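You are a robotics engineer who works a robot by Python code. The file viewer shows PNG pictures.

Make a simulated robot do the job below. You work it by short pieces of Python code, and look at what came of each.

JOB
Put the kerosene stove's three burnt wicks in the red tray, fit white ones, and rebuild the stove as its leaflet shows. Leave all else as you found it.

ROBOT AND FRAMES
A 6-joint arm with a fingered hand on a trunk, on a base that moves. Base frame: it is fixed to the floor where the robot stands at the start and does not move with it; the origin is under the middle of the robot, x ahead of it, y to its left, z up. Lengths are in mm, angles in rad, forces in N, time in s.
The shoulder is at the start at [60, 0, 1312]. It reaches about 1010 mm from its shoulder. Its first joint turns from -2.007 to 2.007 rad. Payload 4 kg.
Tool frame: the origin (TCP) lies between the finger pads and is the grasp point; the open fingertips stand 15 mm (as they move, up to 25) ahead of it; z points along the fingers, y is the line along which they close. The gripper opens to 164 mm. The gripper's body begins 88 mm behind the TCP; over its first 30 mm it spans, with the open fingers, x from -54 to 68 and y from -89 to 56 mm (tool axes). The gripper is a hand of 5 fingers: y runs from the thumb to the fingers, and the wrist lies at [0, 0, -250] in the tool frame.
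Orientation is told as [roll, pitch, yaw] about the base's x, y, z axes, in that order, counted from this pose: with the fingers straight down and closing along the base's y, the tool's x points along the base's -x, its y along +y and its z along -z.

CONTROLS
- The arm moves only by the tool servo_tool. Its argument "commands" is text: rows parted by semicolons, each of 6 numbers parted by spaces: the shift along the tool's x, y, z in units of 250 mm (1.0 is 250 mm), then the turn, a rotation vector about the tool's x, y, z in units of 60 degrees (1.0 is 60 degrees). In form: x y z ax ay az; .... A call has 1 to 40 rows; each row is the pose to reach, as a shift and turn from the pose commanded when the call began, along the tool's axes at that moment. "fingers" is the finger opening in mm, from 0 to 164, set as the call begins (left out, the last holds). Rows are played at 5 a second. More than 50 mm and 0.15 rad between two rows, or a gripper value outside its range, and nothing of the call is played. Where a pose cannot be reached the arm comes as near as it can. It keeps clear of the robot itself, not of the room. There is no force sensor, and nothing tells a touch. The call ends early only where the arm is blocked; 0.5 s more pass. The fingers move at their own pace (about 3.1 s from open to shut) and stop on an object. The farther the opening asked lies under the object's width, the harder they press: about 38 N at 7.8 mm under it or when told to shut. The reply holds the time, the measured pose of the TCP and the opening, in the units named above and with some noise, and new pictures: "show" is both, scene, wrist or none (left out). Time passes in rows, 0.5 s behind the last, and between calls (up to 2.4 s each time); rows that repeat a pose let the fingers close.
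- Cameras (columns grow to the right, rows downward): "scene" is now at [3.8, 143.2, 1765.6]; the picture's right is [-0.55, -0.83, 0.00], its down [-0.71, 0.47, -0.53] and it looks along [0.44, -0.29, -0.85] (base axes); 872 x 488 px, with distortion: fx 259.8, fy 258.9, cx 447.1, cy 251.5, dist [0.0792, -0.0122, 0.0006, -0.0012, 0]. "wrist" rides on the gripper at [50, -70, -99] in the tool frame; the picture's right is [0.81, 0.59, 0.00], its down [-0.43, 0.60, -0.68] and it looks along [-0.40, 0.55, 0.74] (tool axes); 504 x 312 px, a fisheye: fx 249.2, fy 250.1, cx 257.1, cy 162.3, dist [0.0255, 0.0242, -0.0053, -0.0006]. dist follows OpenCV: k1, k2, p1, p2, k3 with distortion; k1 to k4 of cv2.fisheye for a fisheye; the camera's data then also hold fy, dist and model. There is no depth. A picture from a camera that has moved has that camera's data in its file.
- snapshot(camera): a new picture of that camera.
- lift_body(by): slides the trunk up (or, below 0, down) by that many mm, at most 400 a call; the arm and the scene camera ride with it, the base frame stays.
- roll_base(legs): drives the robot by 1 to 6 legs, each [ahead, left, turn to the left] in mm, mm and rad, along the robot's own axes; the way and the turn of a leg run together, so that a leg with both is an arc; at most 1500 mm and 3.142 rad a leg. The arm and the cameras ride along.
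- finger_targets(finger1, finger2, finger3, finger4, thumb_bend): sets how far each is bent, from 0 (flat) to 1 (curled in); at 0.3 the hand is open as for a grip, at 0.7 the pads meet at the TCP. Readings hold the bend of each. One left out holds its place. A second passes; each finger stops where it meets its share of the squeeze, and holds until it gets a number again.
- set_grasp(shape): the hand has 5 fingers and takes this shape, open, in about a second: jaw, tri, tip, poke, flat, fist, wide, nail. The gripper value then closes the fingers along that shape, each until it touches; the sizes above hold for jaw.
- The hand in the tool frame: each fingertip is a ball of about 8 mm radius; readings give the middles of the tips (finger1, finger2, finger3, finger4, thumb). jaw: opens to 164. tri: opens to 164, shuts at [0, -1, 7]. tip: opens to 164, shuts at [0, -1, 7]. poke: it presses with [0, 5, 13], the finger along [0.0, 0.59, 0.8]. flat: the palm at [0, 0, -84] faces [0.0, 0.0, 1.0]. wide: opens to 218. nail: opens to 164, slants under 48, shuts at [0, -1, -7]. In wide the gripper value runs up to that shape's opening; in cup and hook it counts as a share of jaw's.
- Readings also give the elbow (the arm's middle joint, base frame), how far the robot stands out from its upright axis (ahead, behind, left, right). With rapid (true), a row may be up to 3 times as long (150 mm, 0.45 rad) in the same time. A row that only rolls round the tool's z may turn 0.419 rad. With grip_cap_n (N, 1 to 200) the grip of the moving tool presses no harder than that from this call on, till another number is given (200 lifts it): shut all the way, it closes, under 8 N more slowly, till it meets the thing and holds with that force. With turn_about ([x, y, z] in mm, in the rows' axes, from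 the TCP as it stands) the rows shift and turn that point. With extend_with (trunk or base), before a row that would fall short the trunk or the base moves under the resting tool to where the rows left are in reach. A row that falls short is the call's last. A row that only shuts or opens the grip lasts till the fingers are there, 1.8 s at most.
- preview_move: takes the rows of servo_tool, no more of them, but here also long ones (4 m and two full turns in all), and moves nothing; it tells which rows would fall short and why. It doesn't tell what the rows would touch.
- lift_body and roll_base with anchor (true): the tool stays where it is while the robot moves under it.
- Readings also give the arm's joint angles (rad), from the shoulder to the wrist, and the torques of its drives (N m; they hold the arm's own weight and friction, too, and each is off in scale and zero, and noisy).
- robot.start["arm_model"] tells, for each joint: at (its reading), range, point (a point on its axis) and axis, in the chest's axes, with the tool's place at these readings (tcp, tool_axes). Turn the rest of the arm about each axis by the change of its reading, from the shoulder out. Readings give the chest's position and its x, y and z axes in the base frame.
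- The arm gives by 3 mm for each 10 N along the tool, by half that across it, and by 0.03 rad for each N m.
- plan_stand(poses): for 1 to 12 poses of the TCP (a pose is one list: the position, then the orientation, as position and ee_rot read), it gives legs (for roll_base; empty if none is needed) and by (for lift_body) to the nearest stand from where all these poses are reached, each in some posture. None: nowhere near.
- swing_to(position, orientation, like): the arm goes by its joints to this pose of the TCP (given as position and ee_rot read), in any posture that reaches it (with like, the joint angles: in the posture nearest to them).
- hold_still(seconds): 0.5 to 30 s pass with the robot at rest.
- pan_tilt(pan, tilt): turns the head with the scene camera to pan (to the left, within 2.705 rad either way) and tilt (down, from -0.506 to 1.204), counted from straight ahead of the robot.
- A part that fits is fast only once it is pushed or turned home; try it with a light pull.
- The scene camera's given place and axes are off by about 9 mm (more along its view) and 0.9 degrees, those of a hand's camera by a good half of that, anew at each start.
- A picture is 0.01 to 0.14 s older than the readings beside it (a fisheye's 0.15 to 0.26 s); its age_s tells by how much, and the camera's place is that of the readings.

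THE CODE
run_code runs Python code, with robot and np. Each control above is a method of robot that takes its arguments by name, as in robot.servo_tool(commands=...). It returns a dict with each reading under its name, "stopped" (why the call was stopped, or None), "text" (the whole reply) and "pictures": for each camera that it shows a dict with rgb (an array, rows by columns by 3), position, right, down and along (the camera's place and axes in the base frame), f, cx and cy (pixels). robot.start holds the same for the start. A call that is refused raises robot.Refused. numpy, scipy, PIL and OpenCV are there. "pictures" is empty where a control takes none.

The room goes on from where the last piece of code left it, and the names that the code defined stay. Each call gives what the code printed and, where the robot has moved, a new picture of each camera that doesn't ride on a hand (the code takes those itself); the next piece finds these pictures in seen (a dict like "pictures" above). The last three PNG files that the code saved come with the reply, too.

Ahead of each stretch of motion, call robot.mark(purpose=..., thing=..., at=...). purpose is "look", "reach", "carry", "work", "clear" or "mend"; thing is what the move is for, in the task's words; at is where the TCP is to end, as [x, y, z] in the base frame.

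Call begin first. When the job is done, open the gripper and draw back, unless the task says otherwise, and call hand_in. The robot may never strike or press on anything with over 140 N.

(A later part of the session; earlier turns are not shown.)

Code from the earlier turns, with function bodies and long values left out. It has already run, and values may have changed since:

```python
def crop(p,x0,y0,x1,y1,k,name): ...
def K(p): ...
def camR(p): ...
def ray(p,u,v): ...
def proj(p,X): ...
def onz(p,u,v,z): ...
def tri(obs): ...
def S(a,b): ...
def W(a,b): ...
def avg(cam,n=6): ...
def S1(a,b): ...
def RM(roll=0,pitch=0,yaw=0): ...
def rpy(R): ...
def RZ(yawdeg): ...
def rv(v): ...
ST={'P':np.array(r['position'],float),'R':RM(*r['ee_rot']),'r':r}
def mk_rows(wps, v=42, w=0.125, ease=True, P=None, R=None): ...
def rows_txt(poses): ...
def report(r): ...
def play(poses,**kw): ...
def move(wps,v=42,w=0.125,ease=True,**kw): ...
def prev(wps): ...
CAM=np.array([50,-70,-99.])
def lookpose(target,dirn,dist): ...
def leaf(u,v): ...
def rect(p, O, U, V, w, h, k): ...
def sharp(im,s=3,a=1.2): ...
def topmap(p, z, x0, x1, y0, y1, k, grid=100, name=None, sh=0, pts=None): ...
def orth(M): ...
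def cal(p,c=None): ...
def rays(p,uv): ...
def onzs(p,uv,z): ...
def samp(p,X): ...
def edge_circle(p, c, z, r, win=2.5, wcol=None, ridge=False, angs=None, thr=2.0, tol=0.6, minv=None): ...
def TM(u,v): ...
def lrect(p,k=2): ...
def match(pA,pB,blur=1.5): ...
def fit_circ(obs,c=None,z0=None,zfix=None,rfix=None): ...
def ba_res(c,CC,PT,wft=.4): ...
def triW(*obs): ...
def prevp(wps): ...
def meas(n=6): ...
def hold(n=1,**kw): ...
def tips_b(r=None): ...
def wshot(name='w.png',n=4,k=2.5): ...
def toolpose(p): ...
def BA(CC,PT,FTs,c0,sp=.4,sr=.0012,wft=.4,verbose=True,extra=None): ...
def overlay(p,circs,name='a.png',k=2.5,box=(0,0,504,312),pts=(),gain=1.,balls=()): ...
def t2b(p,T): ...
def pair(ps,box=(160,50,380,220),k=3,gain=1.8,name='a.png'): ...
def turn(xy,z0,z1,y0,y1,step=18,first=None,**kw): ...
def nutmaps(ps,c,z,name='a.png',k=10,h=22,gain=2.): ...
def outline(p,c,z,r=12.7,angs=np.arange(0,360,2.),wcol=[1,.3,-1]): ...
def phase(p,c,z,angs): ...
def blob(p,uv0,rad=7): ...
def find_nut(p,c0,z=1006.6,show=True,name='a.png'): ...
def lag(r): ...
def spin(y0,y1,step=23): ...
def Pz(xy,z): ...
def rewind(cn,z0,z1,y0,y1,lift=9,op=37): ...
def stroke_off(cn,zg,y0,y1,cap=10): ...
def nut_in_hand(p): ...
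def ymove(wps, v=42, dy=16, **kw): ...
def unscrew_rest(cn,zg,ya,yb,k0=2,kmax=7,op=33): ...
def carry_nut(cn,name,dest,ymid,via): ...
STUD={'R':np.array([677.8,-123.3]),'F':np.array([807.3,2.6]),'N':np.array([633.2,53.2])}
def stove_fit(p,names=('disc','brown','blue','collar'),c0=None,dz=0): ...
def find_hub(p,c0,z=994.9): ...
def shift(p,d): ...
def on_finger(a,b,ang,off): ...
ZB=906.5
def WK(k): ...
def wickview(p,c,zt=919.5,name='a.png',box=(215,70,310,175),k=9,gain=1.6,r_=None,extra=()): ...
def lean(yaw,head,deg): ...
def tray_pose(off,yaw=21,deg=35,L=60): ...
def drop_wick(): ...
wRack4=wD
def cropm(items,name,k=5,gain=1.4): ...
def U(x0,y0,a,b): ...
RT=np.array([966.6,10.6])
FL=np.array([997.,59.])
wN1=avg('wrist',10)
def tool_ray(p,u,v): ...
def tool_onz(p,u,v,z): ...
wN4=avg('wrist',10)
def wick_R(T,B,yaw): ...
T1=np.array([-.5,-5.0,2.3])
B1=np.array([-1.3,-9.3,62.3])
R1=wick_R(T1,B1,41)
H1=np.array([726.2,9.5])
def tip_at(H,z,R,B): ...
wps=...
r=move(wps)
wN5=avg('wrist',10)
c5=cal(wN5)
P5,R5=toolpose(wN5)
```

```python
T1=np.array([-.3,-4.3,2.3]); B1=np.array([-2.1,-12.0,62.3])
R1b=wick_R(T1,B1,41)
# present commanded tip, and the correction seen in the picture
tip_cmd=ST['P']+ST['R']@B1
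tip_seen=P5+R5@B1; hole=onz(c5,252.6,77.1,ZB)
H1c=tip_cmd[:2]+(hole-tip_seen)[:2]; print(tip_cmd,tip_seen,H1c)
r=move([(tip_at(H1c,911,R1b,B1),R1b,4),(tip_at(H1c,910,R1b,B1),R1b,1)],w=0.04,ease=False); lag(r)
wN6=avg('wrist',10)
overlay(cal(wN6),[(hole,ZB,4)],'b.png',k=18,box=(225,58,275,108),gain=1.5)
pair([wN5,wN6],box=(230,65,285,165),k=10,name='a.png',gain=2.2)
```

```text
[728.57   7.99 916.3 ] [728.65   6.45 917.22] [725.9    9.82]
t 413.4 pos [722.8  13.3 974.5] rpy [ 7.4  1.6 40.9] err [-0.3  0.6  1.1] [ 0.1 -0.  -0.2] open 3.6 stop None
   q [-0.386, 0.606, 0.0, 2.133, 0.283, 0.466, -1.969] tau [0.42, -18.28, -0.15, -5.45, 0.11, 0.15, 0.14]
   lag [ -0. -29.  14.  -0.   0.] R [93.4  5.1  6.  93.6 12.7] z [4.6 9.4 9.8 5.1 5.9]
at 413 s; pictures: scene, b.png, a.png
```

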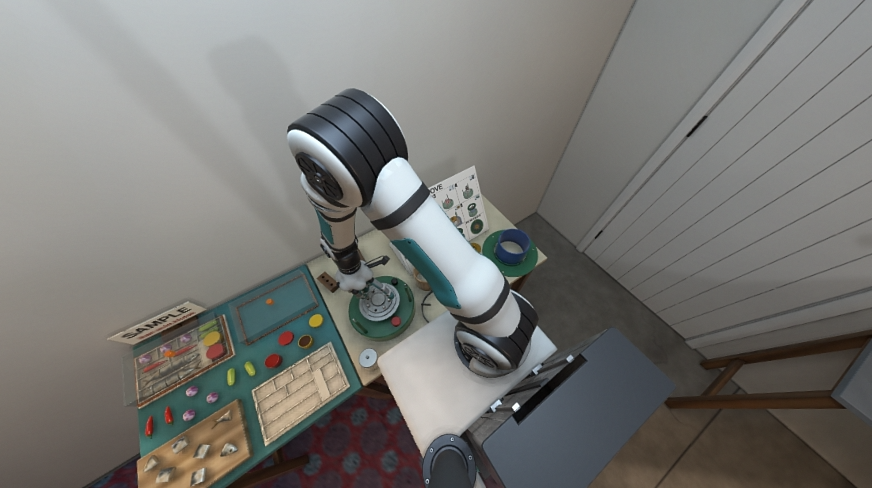

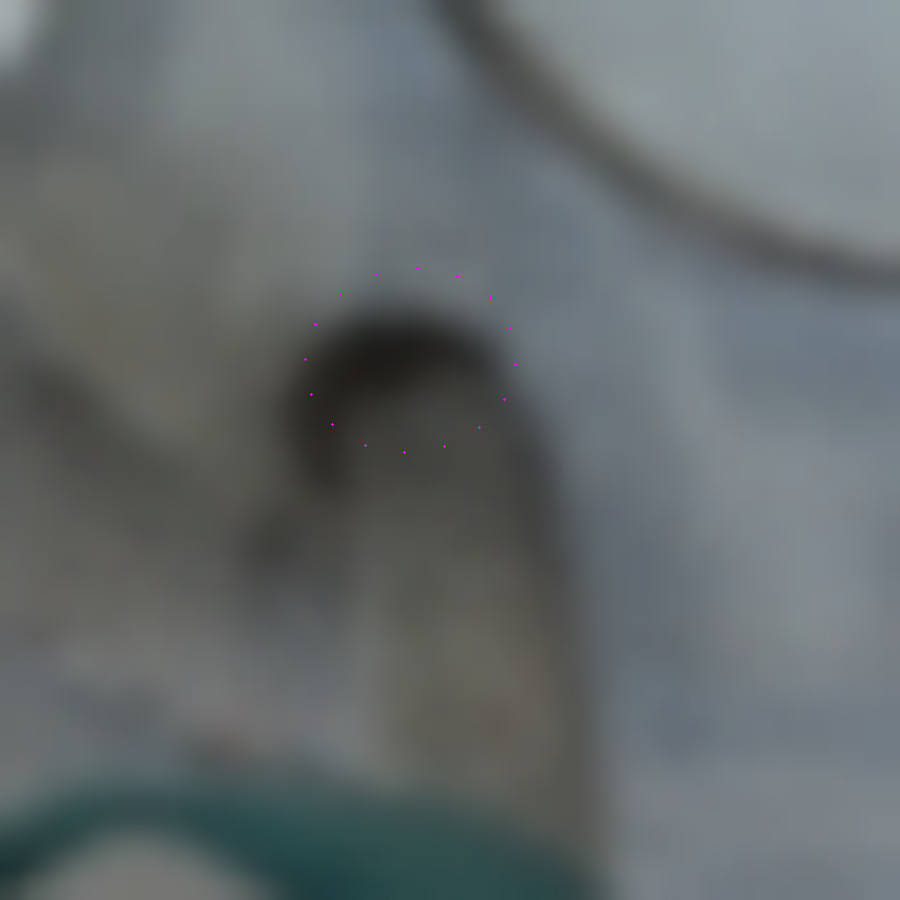

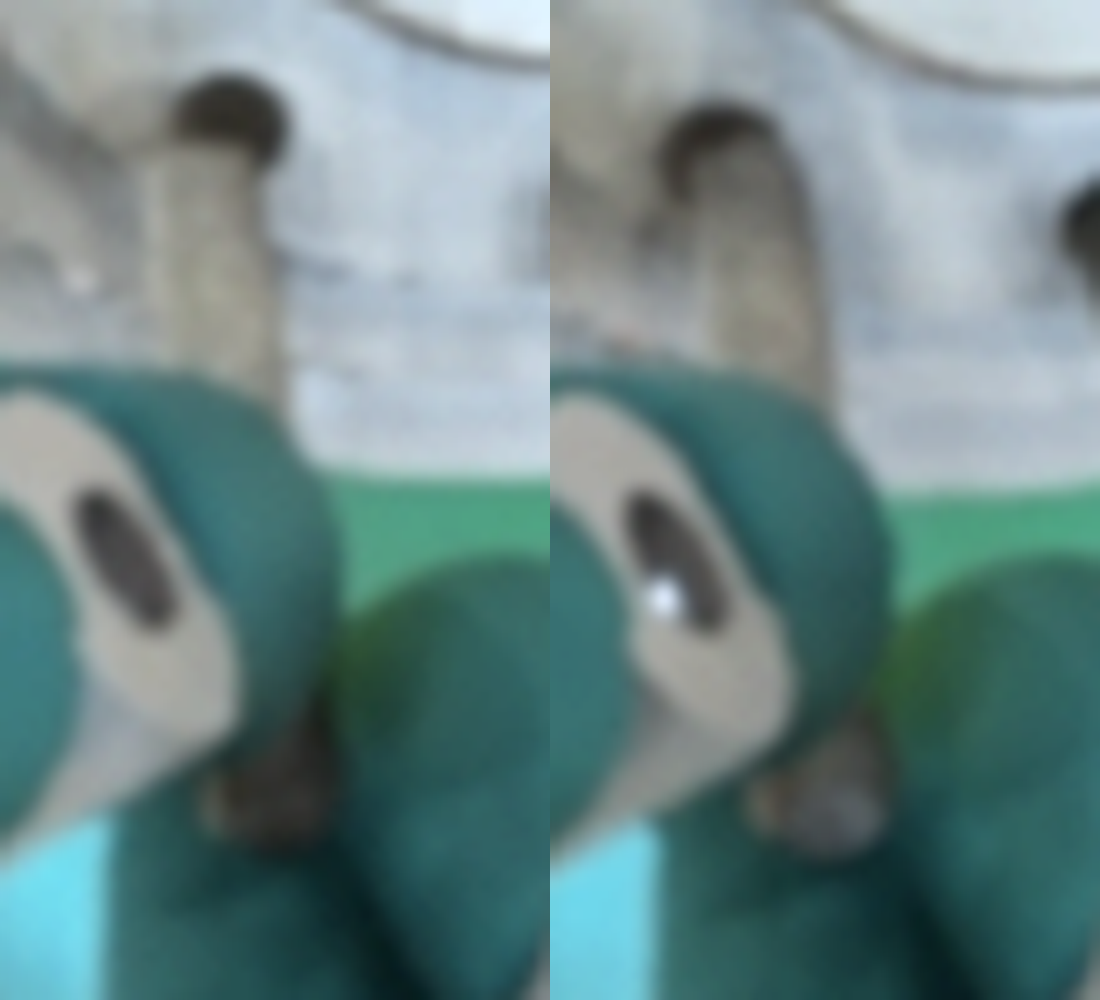

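```python
c6=cal(wN6); P6,R6=toolpose(wN6); print(P6, wN6.get('age_s'))
h6=onz(c6,246.4,80.1,ZB); print('hole',h6.round(2))
for z in [58,60.3,62]:
    q=tool_onz(wN6,249.2,82.5,z); print(q.round(1),(P6+R6@q).round(2),(h6-(P6+R6@q)).round(2))
print('top',tool_onz(wN6,257.8,146,2.3).round(1))
```

```text
[721.96  11.58 974.36] 0.175
hole [726.5   10.26 906.5 ]
[ -1.5 -12.9  58. ] [725.41   7.29 915.17] [ 1.08  2.96 -8.67]
[ -2.2 -12.1  60.3] [725.16   8.51 912.97] [ 1.33  1.74 -6.47]
[ -2.7 -11.5  62. ] [724.98   9.42 911.35] [ 1.52  0.84 -4.85]
top [-2.1 -3.   2.3]
at 413 s; pictures: none, as the robot has not moved
```

```python
H1d=H1c+[1.2,1.5]
r=play([(tip_at(H1d,z,R1b,B1),R1b) for z in [909.5,908,906,904,902,901]]); lag(r)
wN7=avg('wrist',10)
pair([wN6,wN7],box=(230,65,285,165),k=10,name='a.png',gain=2.2)
```

```text
t 415.0 pos [725.6  14.  964.7] rpy [ 7.4  1.7 40.7] err [ 1.3 -0.2  0.3] [ 0.   0.1 -0.4] open 3.0 stop None
   q [-0.386, 0.635, 0.0, 2.117, 0.29, 0.454, -1.977] tau [0.24, -18.78, -0.05, -5.46, 0.22, -0.13, 0.14]
   lag [ -0. -26.  18.  -0.   0.] R [93.4  5.3  7.9 93.6 12.7] z [ 4.6  9.5 10.7  5.1  5.9]
at 415 s; pictures: scene, a.png
```

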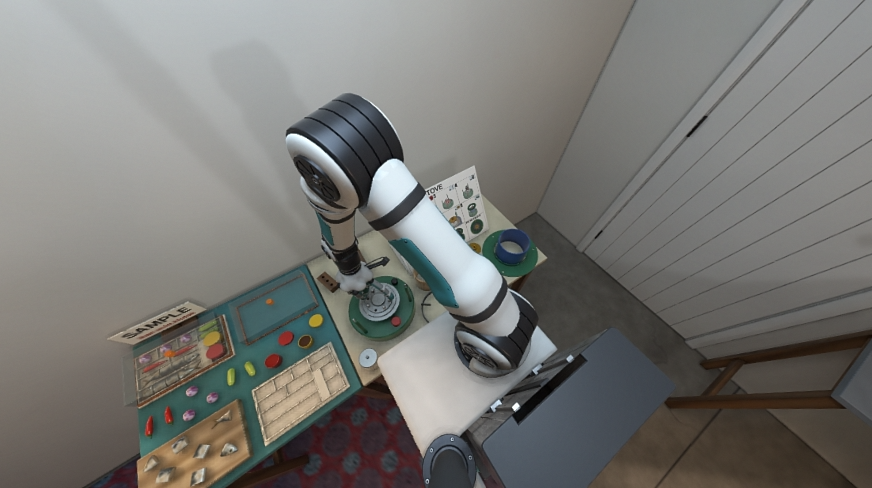

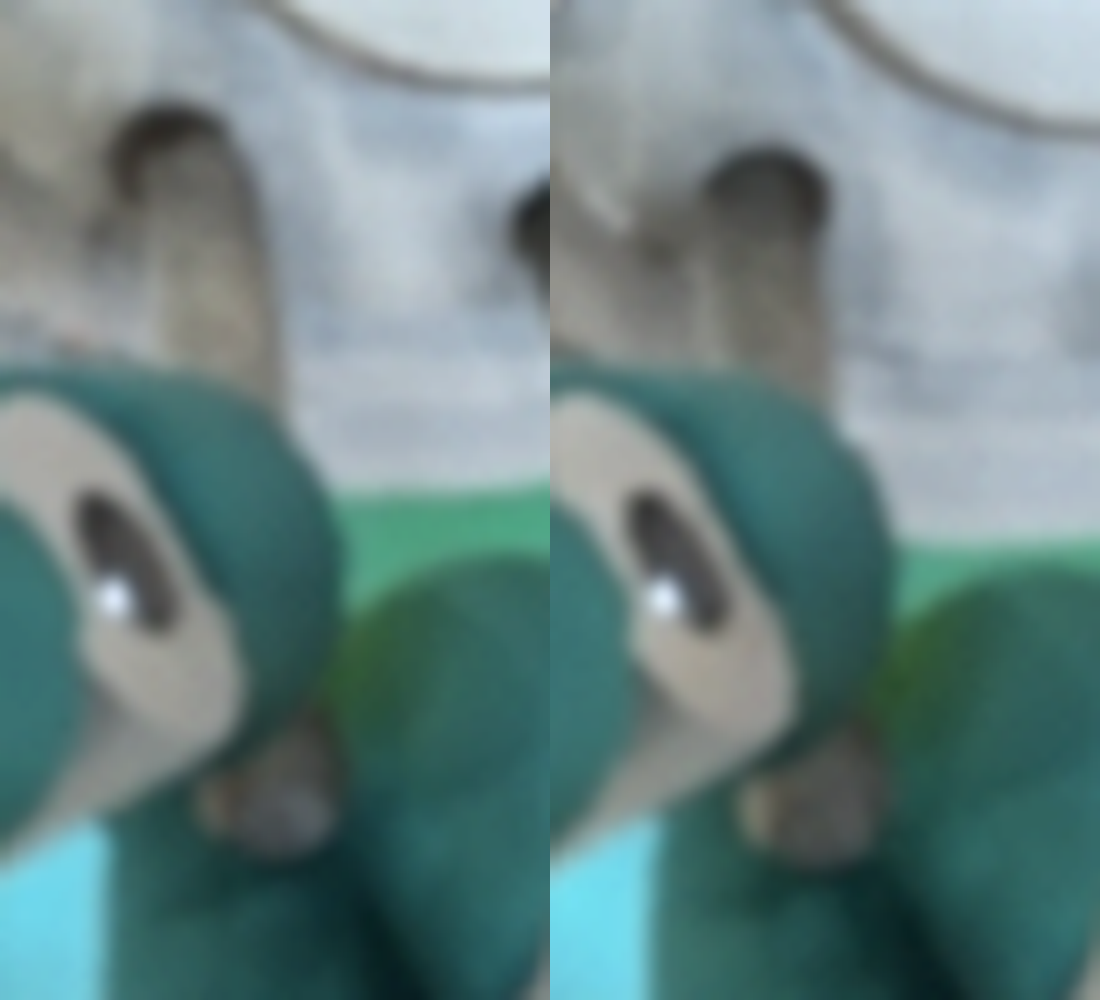

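```python
c7=cal(wN7); P7,R7=toolpose(wN7)
h7=onz(c7,251.3,84.8,ZB); tp=tool_onz(wN7,257.3,146.3,2.3); print('hole',h7.round(1),'top',tp.round(1),(P7+R7@tp).round(1),'tips',(P7+R7@np.array([0,-3.8,8])).round(1))
P0=ST['P'].copy(); print(P0)
d=np.array([-.3,0,0])
r=play([(P0+d*min(1,i/3)+[0,0,z-P0[2]],R1b) for i,z in enumerate([961,956,950,944,938,933,929,927,926])]); lag(r)
wN8=avg('wrist',10)
pair([wN7,wN8],box=(200,65,320,185),k=6,name='a.png',gain=2.2)
```

```text
hole [725.2  11.  906.5] top [-2.4 -3.   2.3] [726.7  13.6 962.3] tips [724.8  11.8 956.6]
[724.33  14.17 964.36]
t 417.3 pos [724.4  13.9 927.3] rpy [ 7.3  1.7 40.7] err [ 0.4 -0.3  1.3] [ 0.   0.  -0.4] open 3.1 stop None
   q [-0.386, 0.733, 0.0, 2.089, 0.339, 0.386, -2.03] tau [-0.15, -20.73, 0.06, -5.15, 0.36, -0.51, 0.08]
   lag [ -0. -26.  15.  -0.   0.] R [93.4  5.3  8.1 93.6 12.7] z [ 4.6  9.5 10.3  5.1  5.9]
at 417 s; pictures: scene, a.png
```

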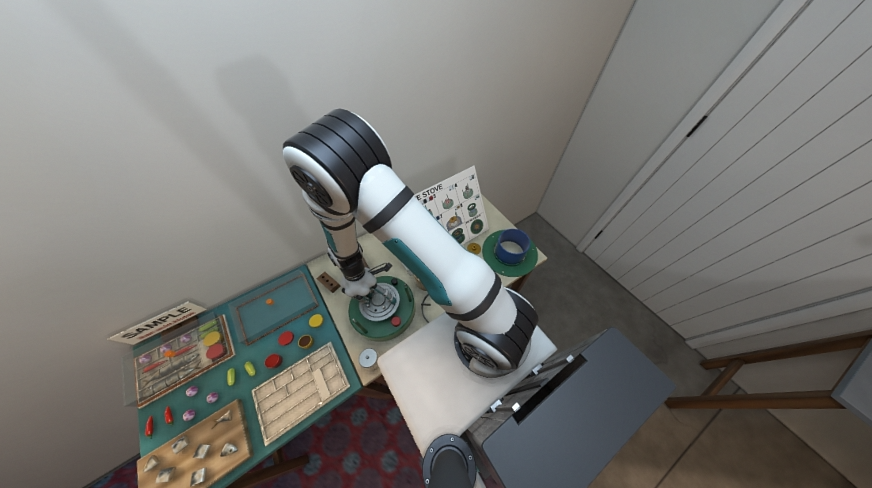

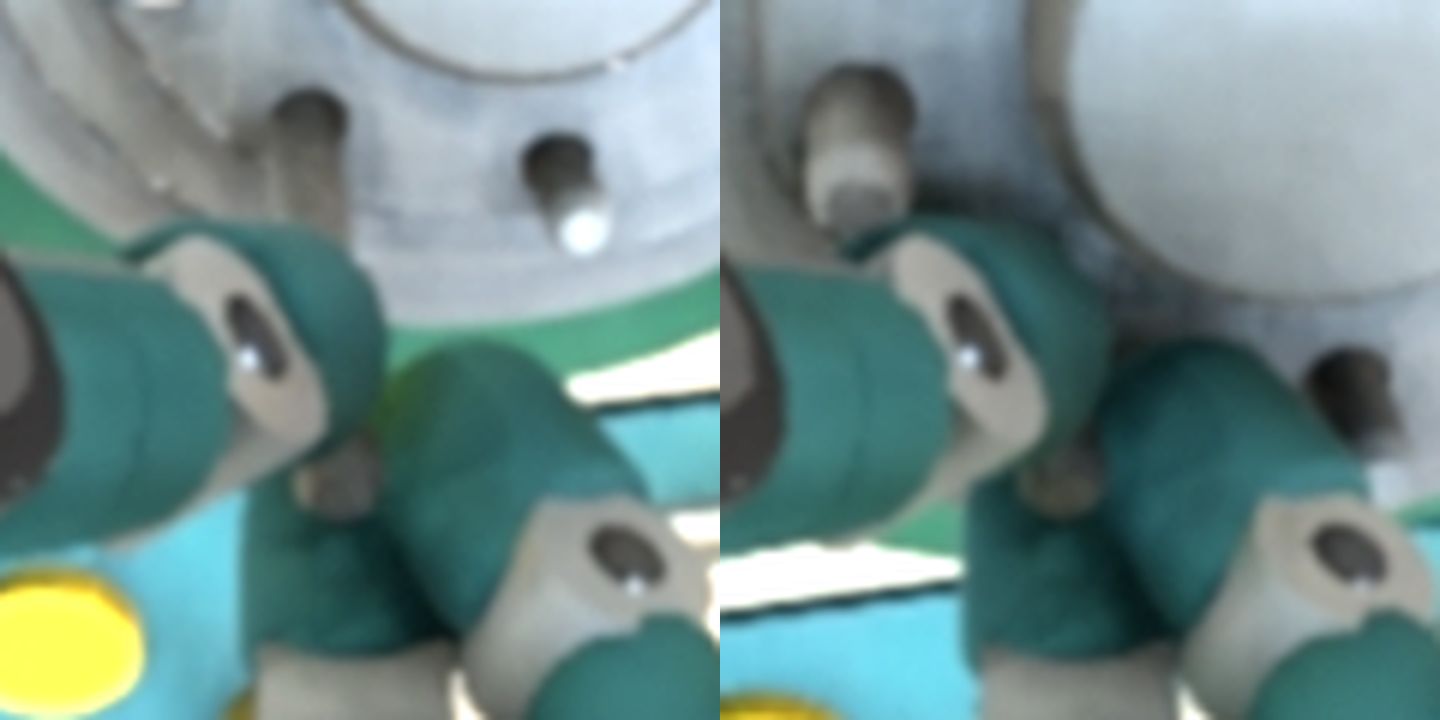

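```python
robot.mark(purpose='work',thing='first white wick',at=[724,14,922])
P0=ST['P'].copy()
r=play([(Pz(P0,z),R1b) for z in [924.5,923,922,921.5]]); lag(r)
wN9=avg('wrist',10); print(toolpose(wN9)[0])
pair([wN8,wN9],box=(200,65,320,185),k=6,name='a.png',gain=2.2)
```

```text
t 418.2 pos [723.4  14.  925.3] rpy [ 7.4  1.7 40.7] err [-0.6 -0.2  3.8] [ 0.   0.1 -0.4] open 3.7 stop None
   q [-0.387, 0.742, 0.0, 2.082, 0.339, 0.386, -2.03] tau [0.01, -17.18, -0.24, -5.2, 0.33, -1.0, 0.05]
   lag [ -0. -30.  11.  -0.  -3.] R [93.4  6.4  5.4 93.6 14. ] z [ 4.6  7.9 10.4  5.1  6.7]
[723.82  12.92 924.74]
at 418 s; pictures: scene, a.png
```

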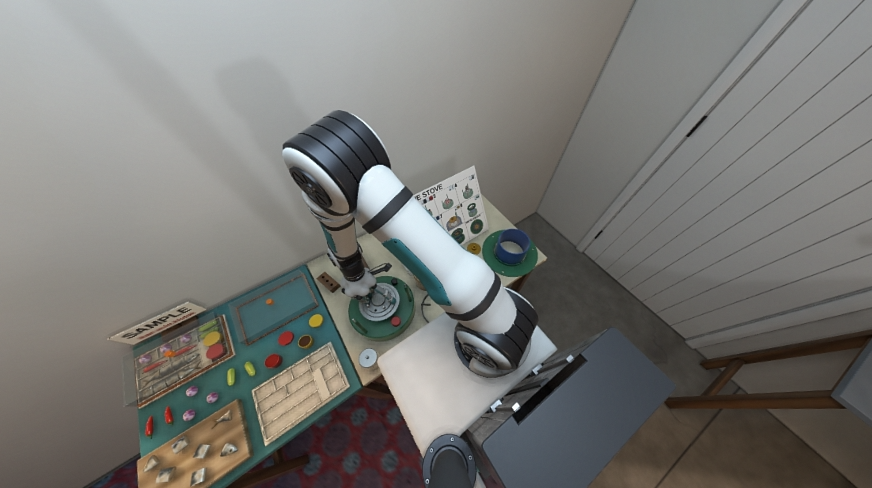

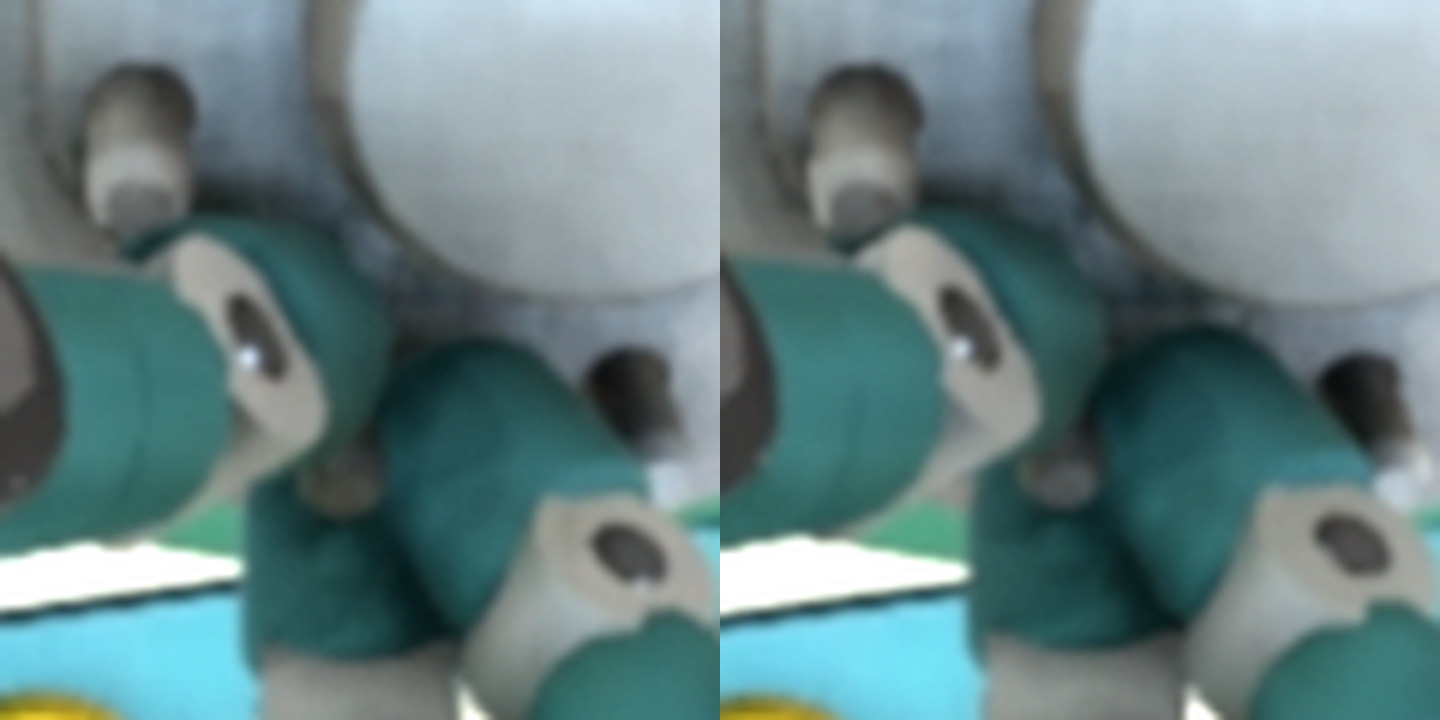

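```python
robot.mark(purpose='clear',thing='first white wick',at=[726,11,948])
P0=ST['P'].copy(); xy=P0[:2]+[1.7,-2.8]
r=play([(Pz(P0,924.5),R1b),(Pz((P0[:2]+xy)/2,925.5),R1b),(Pz(xy,926),R1b),(Pz(xy,926.5),R1b)],fingers=13); lag(r)
wN10=avg('wrist',6)
pair([wN9,wN10],box=(200,65,320,185),k=6,name='a.png',gain=2.2)
```

```text
t 419.5 pos [726.4  12.2 927.4] rpy [ 7.3  1.6 40.7] err [0.7 0.8 0.9] [ 0.1 -0.1 -0.4] open 14.2 stop None
   q [-0.38, 0.731, 0.0, 2.087, 0.337, 0.387, -2.035] tau [0.26, -19.99, 0.12, -4.44, 0.09, 0.07, 0.1]
   lag [  0. -14.   6.  -0.   2.] R [ 99.7  11.3  12.5 100.   17.7] z [1.4 5.6 6.8 1.6 6.6]
at 420 s; pictures: scene, a.png
```

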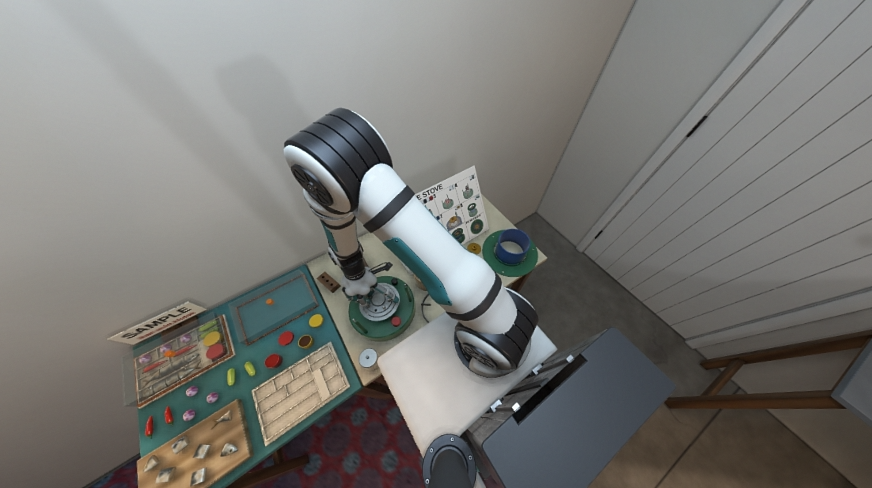

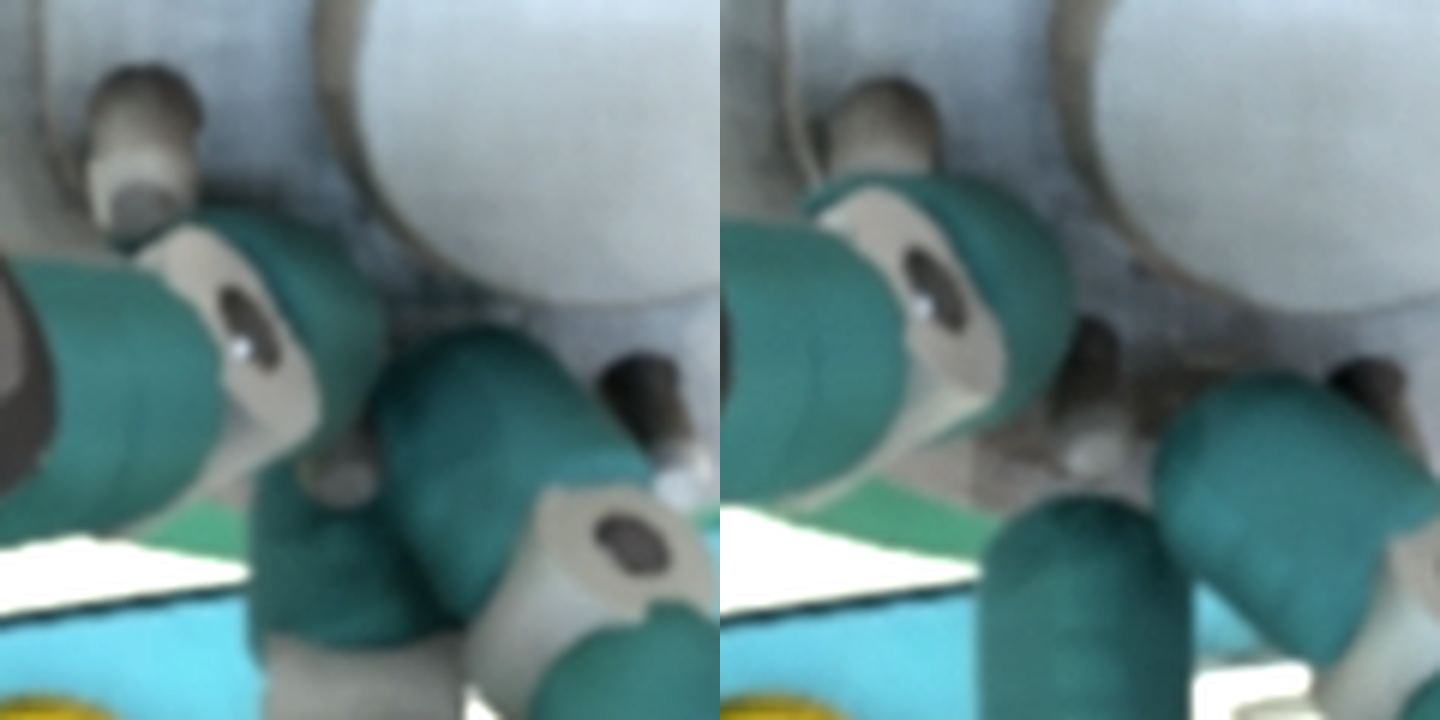

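```python
def wick_h(p,base,top):
    c=cal(p); b_=onz(c,*base,ZB); zs=np.arange(905,945,.05); e=[np.linalg.norm(proj(c,[b_[0],b_[1],q])[0]-top) for q in zs]; return b_[:2].round(1),round(zs[np.argmin(e)],1),round(min(e),1)
def V(a,b,x0=200,y0=65,k=6): return np.array([x0+a/k-.5,y0+b/k-.5])
print('new',wick_h(wN10,V(363,354),V(370,452)))
print('k0',wick_h(wN9,V(145,113),V(142,210)),'k2',wick_h(wN9,V(640,387),V(675,487)))
wN10=avg('wrist',12)
cropm([(wN10,(240,105,285,155))],'a.png',k=18,gain=3)
overlay(cal(wN10),[],'b.png',k=2.5,gain=1.4)
```

```text
new (array([725.5,  12.1]), np.float64(919.6), np.float64(1.6))
k0 (array([743.7, -13.6]), np.float64(920.4), np.float64(0.3)) k2 (array([697.8,  14. ]), np.float64(920.0), np.float64(0.3))
at 420 s; pictures: a.png, b.png
```

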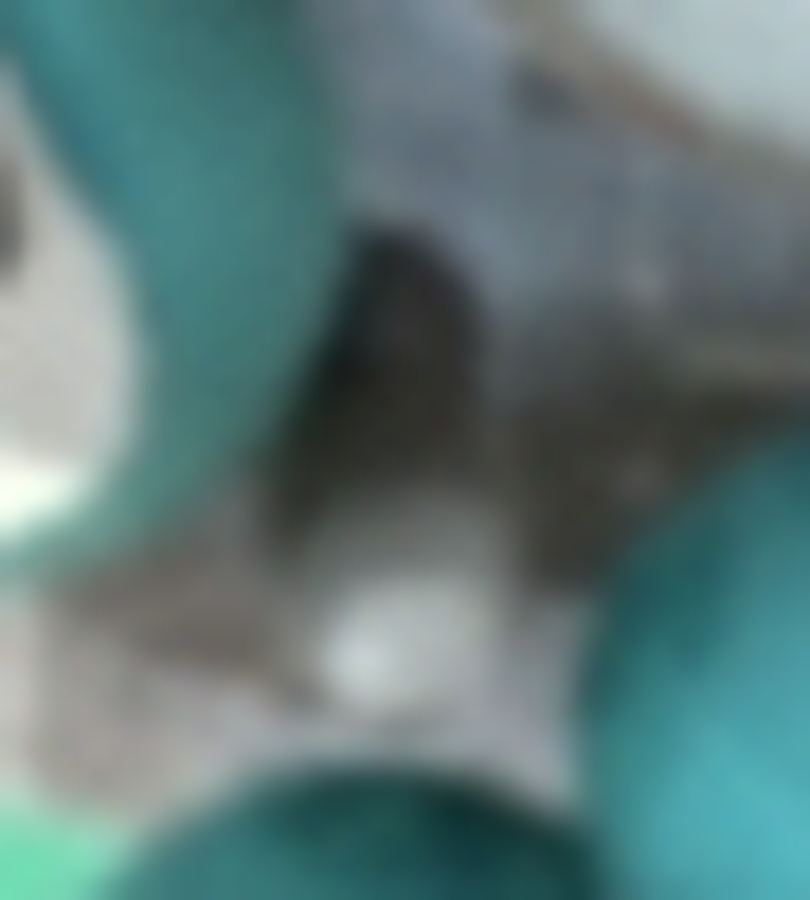

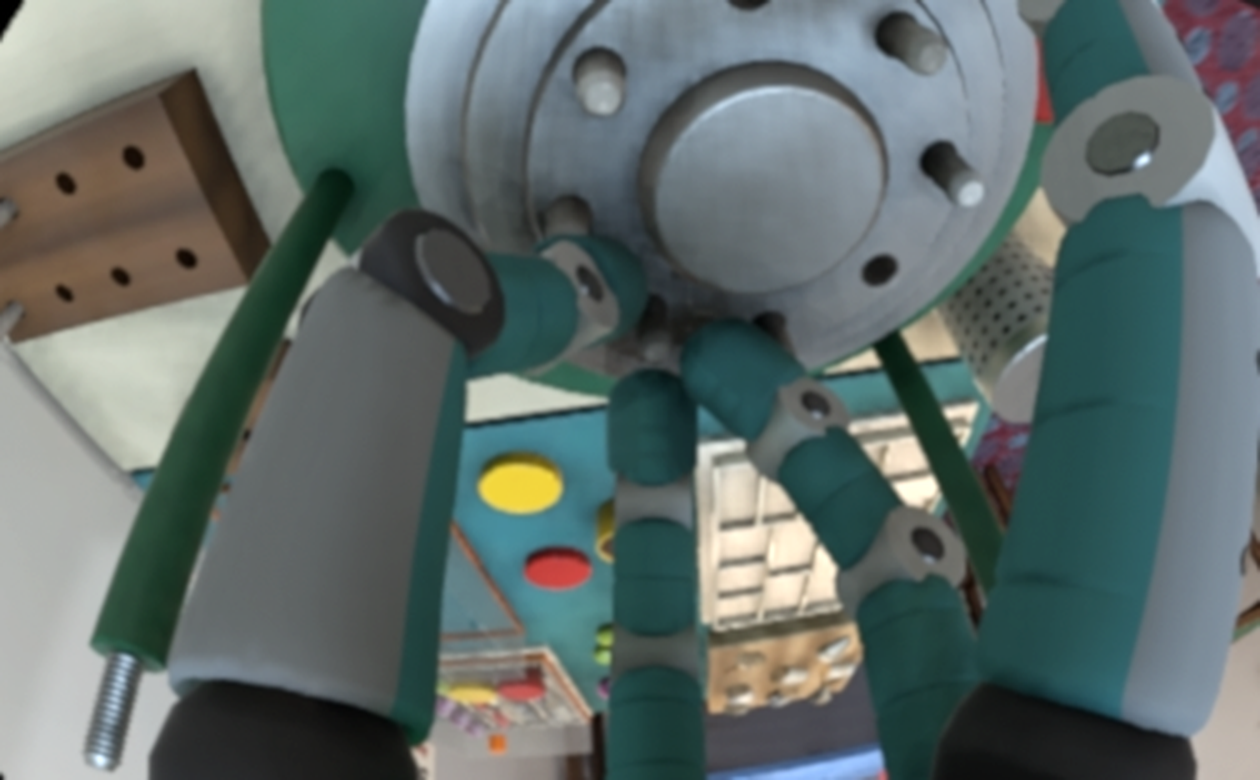

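```python
robot.mark(purpose='reach',thing='second white wick',at=[966.6,10.6,868.5])
xy=ST['P'][:2].copy()
wps=[(Pz(xy,950),R1b,14),(Pz(xy+[0,3],1000),RZ(41),30),([745,14,1034],RZ(36),36),([840,14,1040],RZ(12),42),([935,12,1025],RZ(-14),42),([966.6,10.6,975],RZ(-25),36),([966.6,10.6,910],RZ(-25),30),([966.6,10.6,896],RZ(-25),8)]
rows=mk_rows(wps,w=0.14); print(len(rows)); print(robot.preview_move(commands=rows_txt(rows))['text'])
# clearance of spread finger 1 and camera to post F on the way down
for P,R in rows:
    f1=P+R@np.array([113,-37,-8]); f4=P+R@np.array([-113,-37,-8]); cm=P+R@CAM
    print(P.round(0),'f1',f1.round(0),round(np.hypot(*(f1[:2]-STUD['F'][:2]))),'f4',f4.round(0),round(np.hypot(*(f4[:2]-STUD['F'][:2]))),'wall',round(1062.5-.982*f4[0]-.19*f4[1]))
```

```text
18
every row is in reach
fingertips at the last pose, as now bent (base frame): [[865.0, 23.0, 895.0], [963.0, 22.0, 889.0], [978.0, 16.0, 889.0], [1042.0, -60.0, 895.0], [959.0, -6.0, 890.0]]
[726.  11. 934.] f1 [665. -91. 941.] 170 f4 [836.  57. 934.] 62 wall 231
[726.  11. 948.] f1 [665. -91. 954.] 170 f4 [836.  57. 948.] 62 wall 231
[726.  13. 974.] f1 [665. -90. 981.] 169 f4 [836.  59. 978.] 63 wall 231
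[ 728.   14. 1003.] f1 [ 666.  -87. 1011.] 168 f4 [ 838.   60. 1011.] 65 wall 229
[ 745.   14. 1034.] f1 [ 675.  -82. 1042.] 157 f4 [ 858.   50. 1042.] 70 wall 210
[ 776.   14. 1036.] f1 [ 694.  -72. 1044.] 136 f4 [ 893.   35. 1044.] 92 wall 179
[ 807.   14. 1038.] f1 [ 714.  -60. 1046.] 112 f4 [ 926.   19. 1046.] 120 wall 150
[ 838.   14. 1040.] f1 [ 736.  -47. 1048.] 87 f4 [ 956.    2. 1048.] 149 wall 123
[ 867.   13. 1036.] f1 [ 757.  -33. 1044.] 61 f4 [ 982.  -14. 1044.] 176 wall 101
[ 895.   13. 1031.] f1 [ 780.  -18. 1039.] 34 f4 [1006.  -30. 1039.] 201 wall 80
[ 924.   12. 1027.] f1 [ 806.   -3. 1035.] 6 f4 [1028.  -45. 1035.] 226 wall 62
[ 946.   11. 1007.] f1 [ 827.   11. 1015.] 22 f4 [1042.  -59. 1015.] 243 wall 50
[965.  11. 977.] f1 [847.  24. 985.] 45 f4 [1053.  -70.  985.] 256 wall 42
[967.  11. 948.] f1 [849.  25. 956.] 47 f4 [1053.  -71.  956.] 257 wall 42
[967.  11. 919.] f1 [849.  25. 927.] 47 f4 [1053.  -71.  927.] 257 wall 42
[967.  11. 905.] f1 [849.  25. 913.] 47 f4 [1053.  -71.  913.] 257 wall 42
[967.  11. 899.] f1 [849.  25. 907.] 47 f4 [1053.  -71.  907.] 257 wall 42
[967.  11. 896.] f1 [849.  25. 904.] 47 f4 [1053.  -71.  904.] 257 wall 42
at 420 s; pictures: scene
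```

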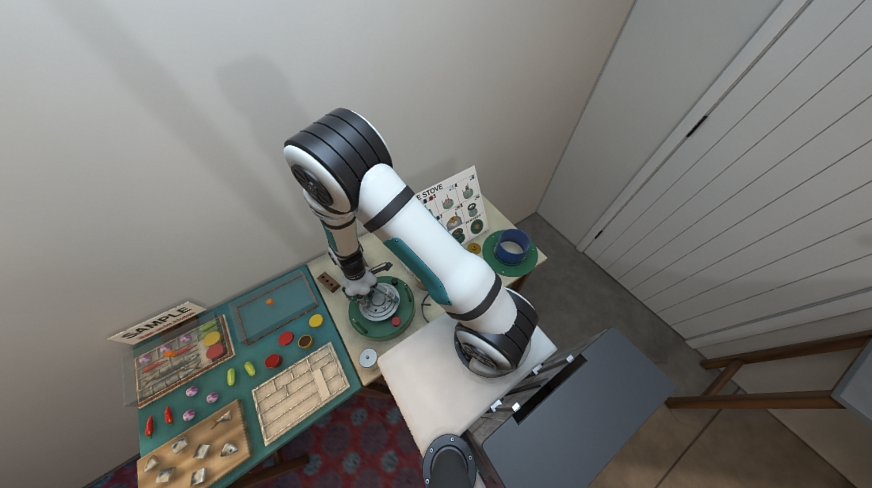

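```python
wps=[(Pz(xy,950),R1b,14),(Pz(xy+[0,3],1000),RZ(41),30),([745,14,1034],RZ(36),36),([840,14,1042],RZ(12),42),([945,12,1032],RZ(-17),42),([966.6,10.6,990],RZ(-25),36),([966.6,10.6,910],RZ(-25),30),([966.6,10.6,896],RZ(-25),7)]
r=move(wps,w=0.14); ST['yaw']=-25
wP0=avg('wrist',10)
overlay(cal(wP0),[(RT,826.3,4.5),(RT,865,2.5),(FL,826.3,4.5),(FL,865,2.5)],'a.png',k=2.5,gain=1.2)
overlay(cal(wP0),[(RT,826.3,4.5),(RT,865,2.5)],'b.png',k=9,box=(205,50,315,160),gain=1.4)
```

```text
t 423.9 pos [967.   10.  894.6] rpy [ -0.1   0.3 -25.1] err [ 0.4 -0.6 -1.4] [ 0.1  0.3 -0.1] open 13.8 stop None
   q [-0.222, 1.126, 0.0, 1.306, 0.005, 0.712, -0.735] tau [0.04, -27.94, -0.01, -7.4, 0.17, -0.07, 0.12]
at 424 s; pictures: scene, a.png, b.png
```

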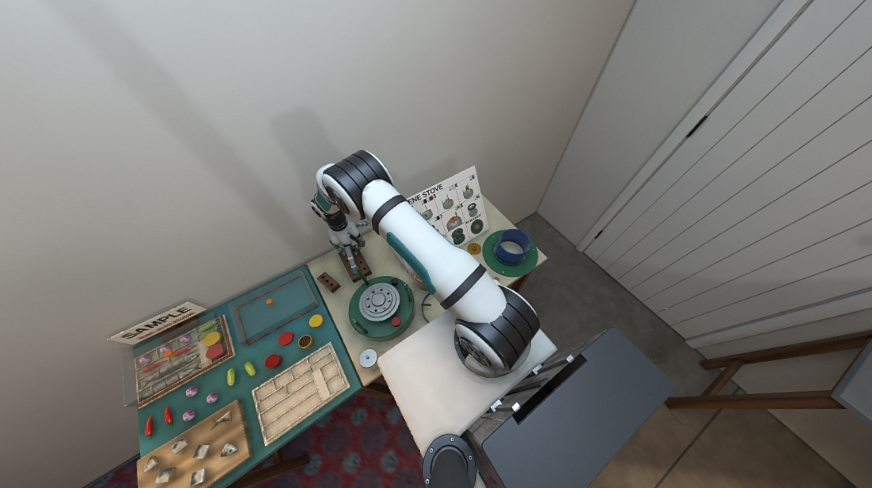

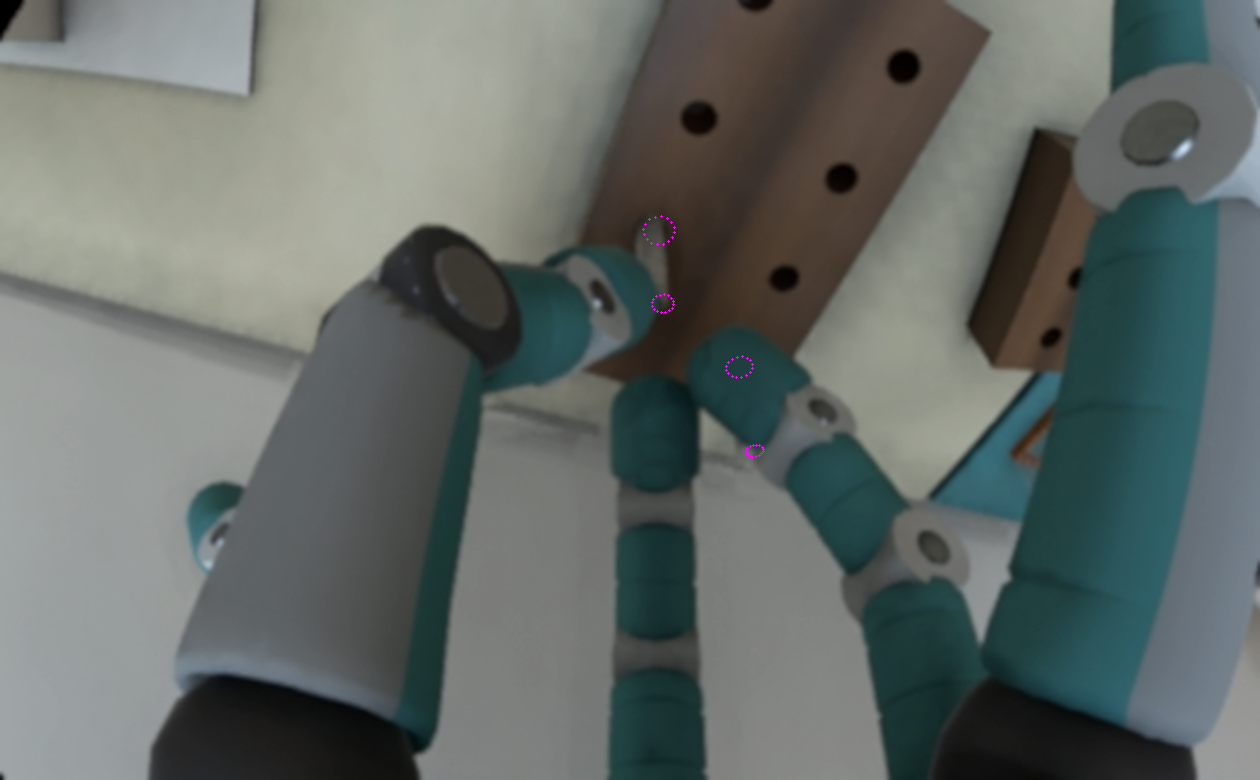

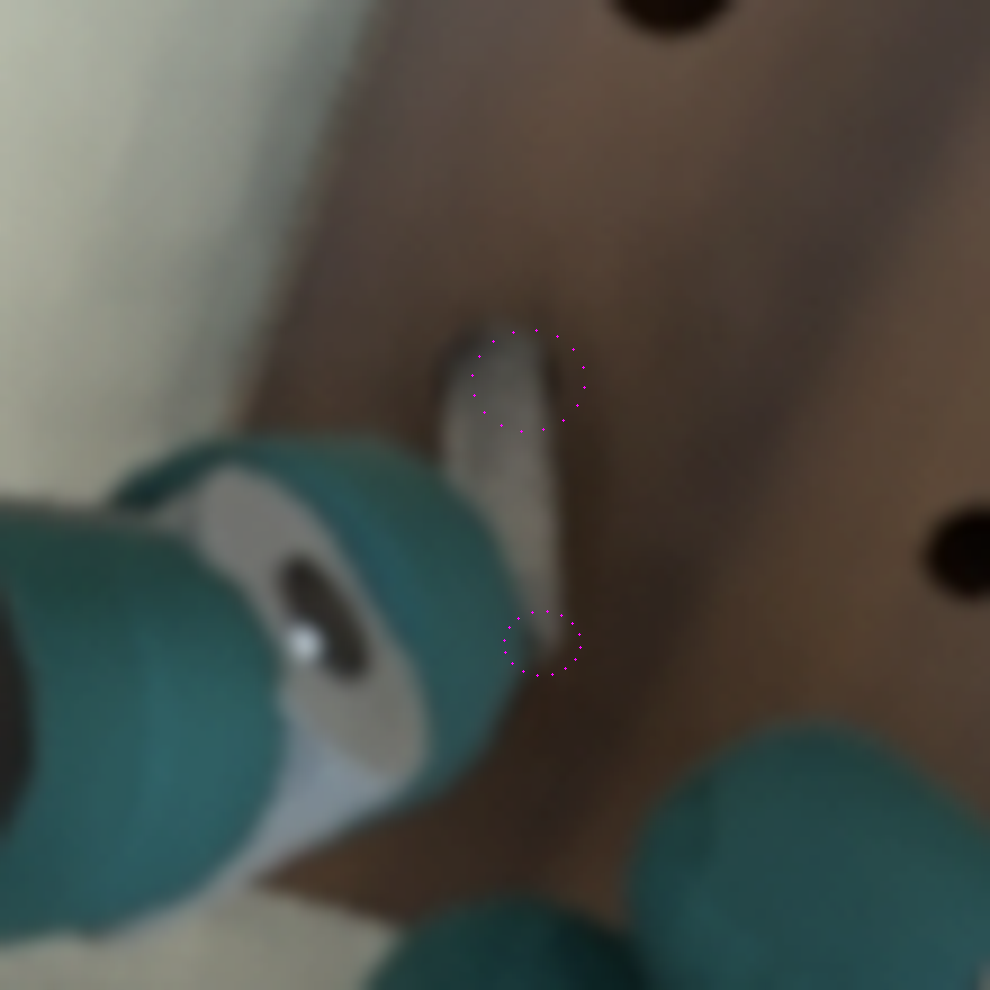

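```python
cP=cal(wP0); PP,RP=toolpose(wP0); b_=onz(cP,259.5,91.2,826.3); t_=onz(cP,260.8,120,865); print(PP,b_,t_,ST['P'])
topmap(cP,826.3,850,1040,-30,100,5,grid=10,name='a.png')
print('tool',RP.T@(b_-PP),RP.T@(t_-PP))
```

```text
[965.06   8.82 895.13] [967.43   7.98 826.3 ] [967.11   8.21 865.  ] [966.6  10.6 896. ]
tool [-2.86  0.65 68.81] [-2.27  0.49 30.11]
at 424 s; pictures: a.png
```

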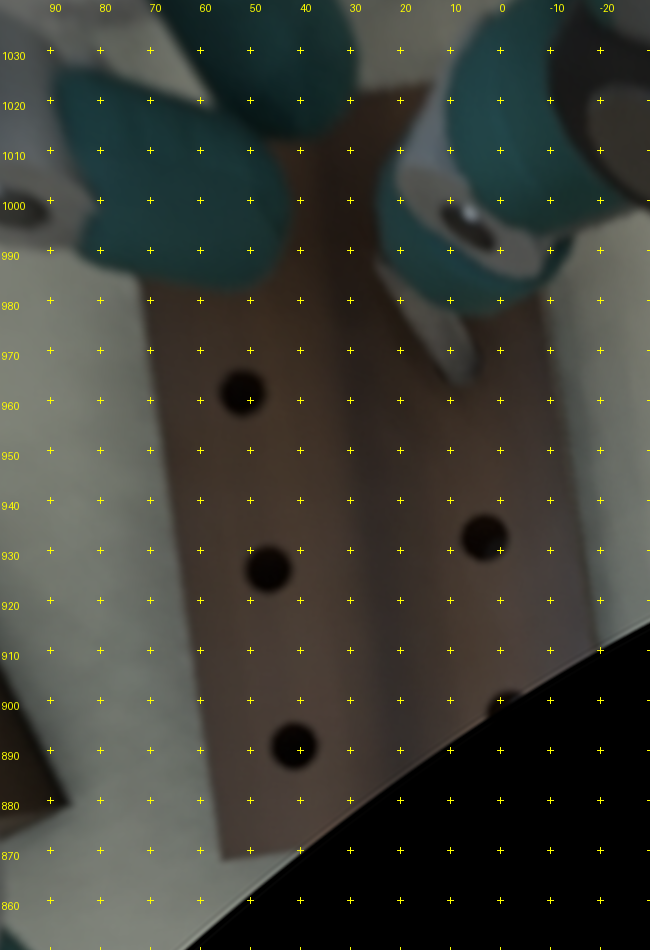

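```python
g2=np.array([968.0,8.9])
r=ymove([(Pz(g2,882),-25,12),(Pz(g2,870.5),-25,7),(Pz(g2,868.6),-25,2)],ease=False,fingers=17); lag(r)
wP1=avg('wrist',8); print(toolpose(wP1)[0])
pair([wN1,wP1],box=(215,90,315,180),k=7,name='b.png',gain=2.2)
```

```text
t 425.0 pos [969.5   8.7 867.1] rpy [ -0.1   0.3 -25.1] err [ 1.5 -0.2 -1.5] [ 0.1  0.3 -0.1] open 17.4 stop None
   q [-0.218, 1.19, 0.0, 1.258, 0.005, 0.695, -0.737] tau [-0.08, -28.38, -0.11, -6.97, 0.1, -0.18, 0.16]
   lag [ 0. -3.  3.  0.  0.] R [118.8  16.6  16.8 117.9  17.5] z [-10.9   7.1   6.9  -9.5   5.6]
[969.16   7.53 867.22]
at 425 s; pictures: scene, b.png
```

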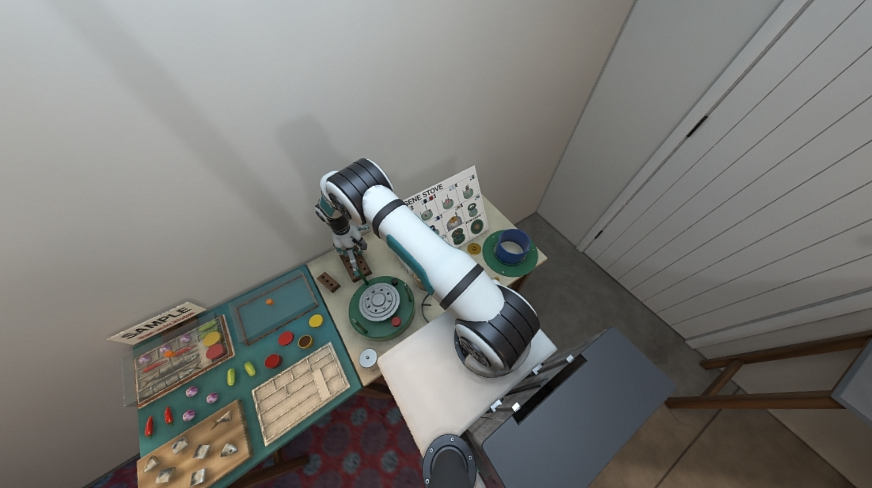

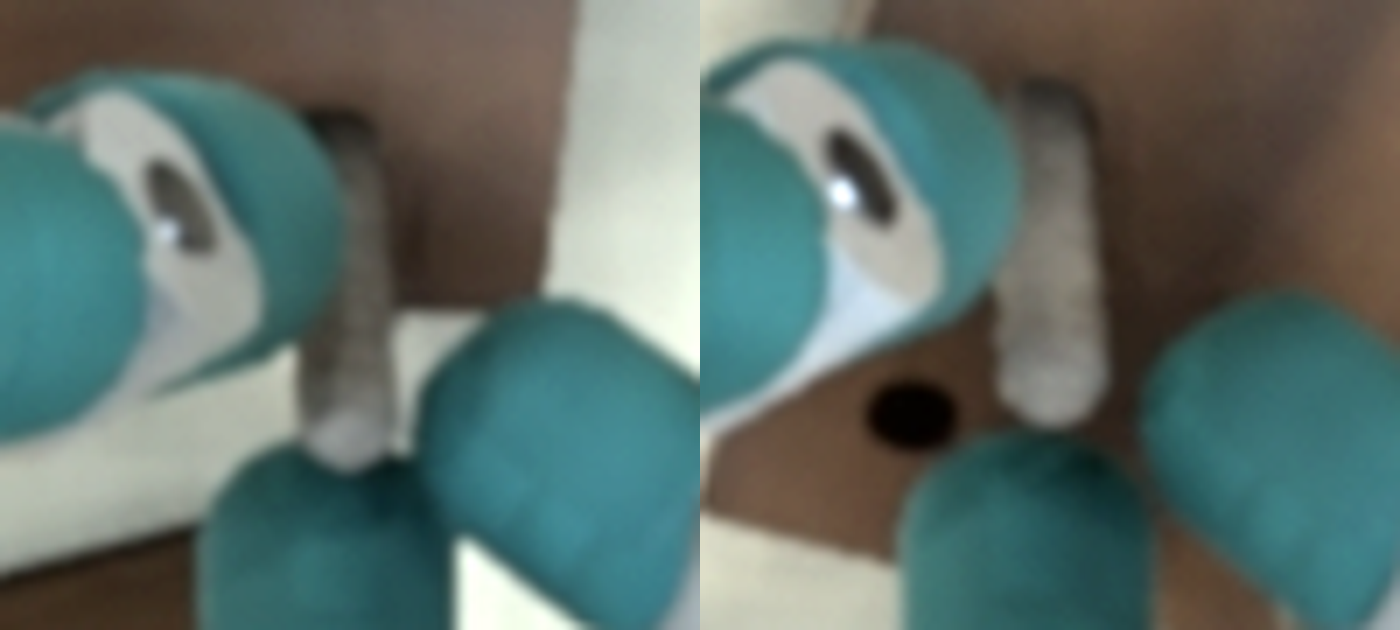

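```python
print(tool_onz(wP1,265.2,146.4,2.5).round(1),tool_onz(wP1,264.7,107,41.5).round(1))
g2=g2+[-.4,-.6]
r=play([(Pz(g2,868.6),RZ(-25))]*6,fingers=0,grip_cap_n=5); lag(r)
wP2=avg('wrist',8); print(toolpose(wP2)[0])
pair([wP1,wP2],box=(215,90,315,180),k=7,name='b.png',gain=2.2)
```

```text
[ 0.6 -0.5  2.5] [ 1.1  0.2 41.5]
t 427.1 pos [968.2   9.2 868.9] rpy [ -0.1   0.3 -25.1] err [0.6 0.9 0.3] [ 0.1  0.3 -0.1] open 4.6 stop None
   q [-0.218, 1.189, 0.0, 1.262, 0.005, 0.693, -0.737] tau [0.11, -27.83, 0.25, -8.1, 0.1, -0.08, 0.14]
   lag [-0. -6. -1.  0.  2.] R [101.3  10.7   8.5 102.8  10.5] z [0.9 7.4 7.4 1.2 5.5]
[968.07   8.98 869.43]
at 427 s; pictures: scene, b.png
```

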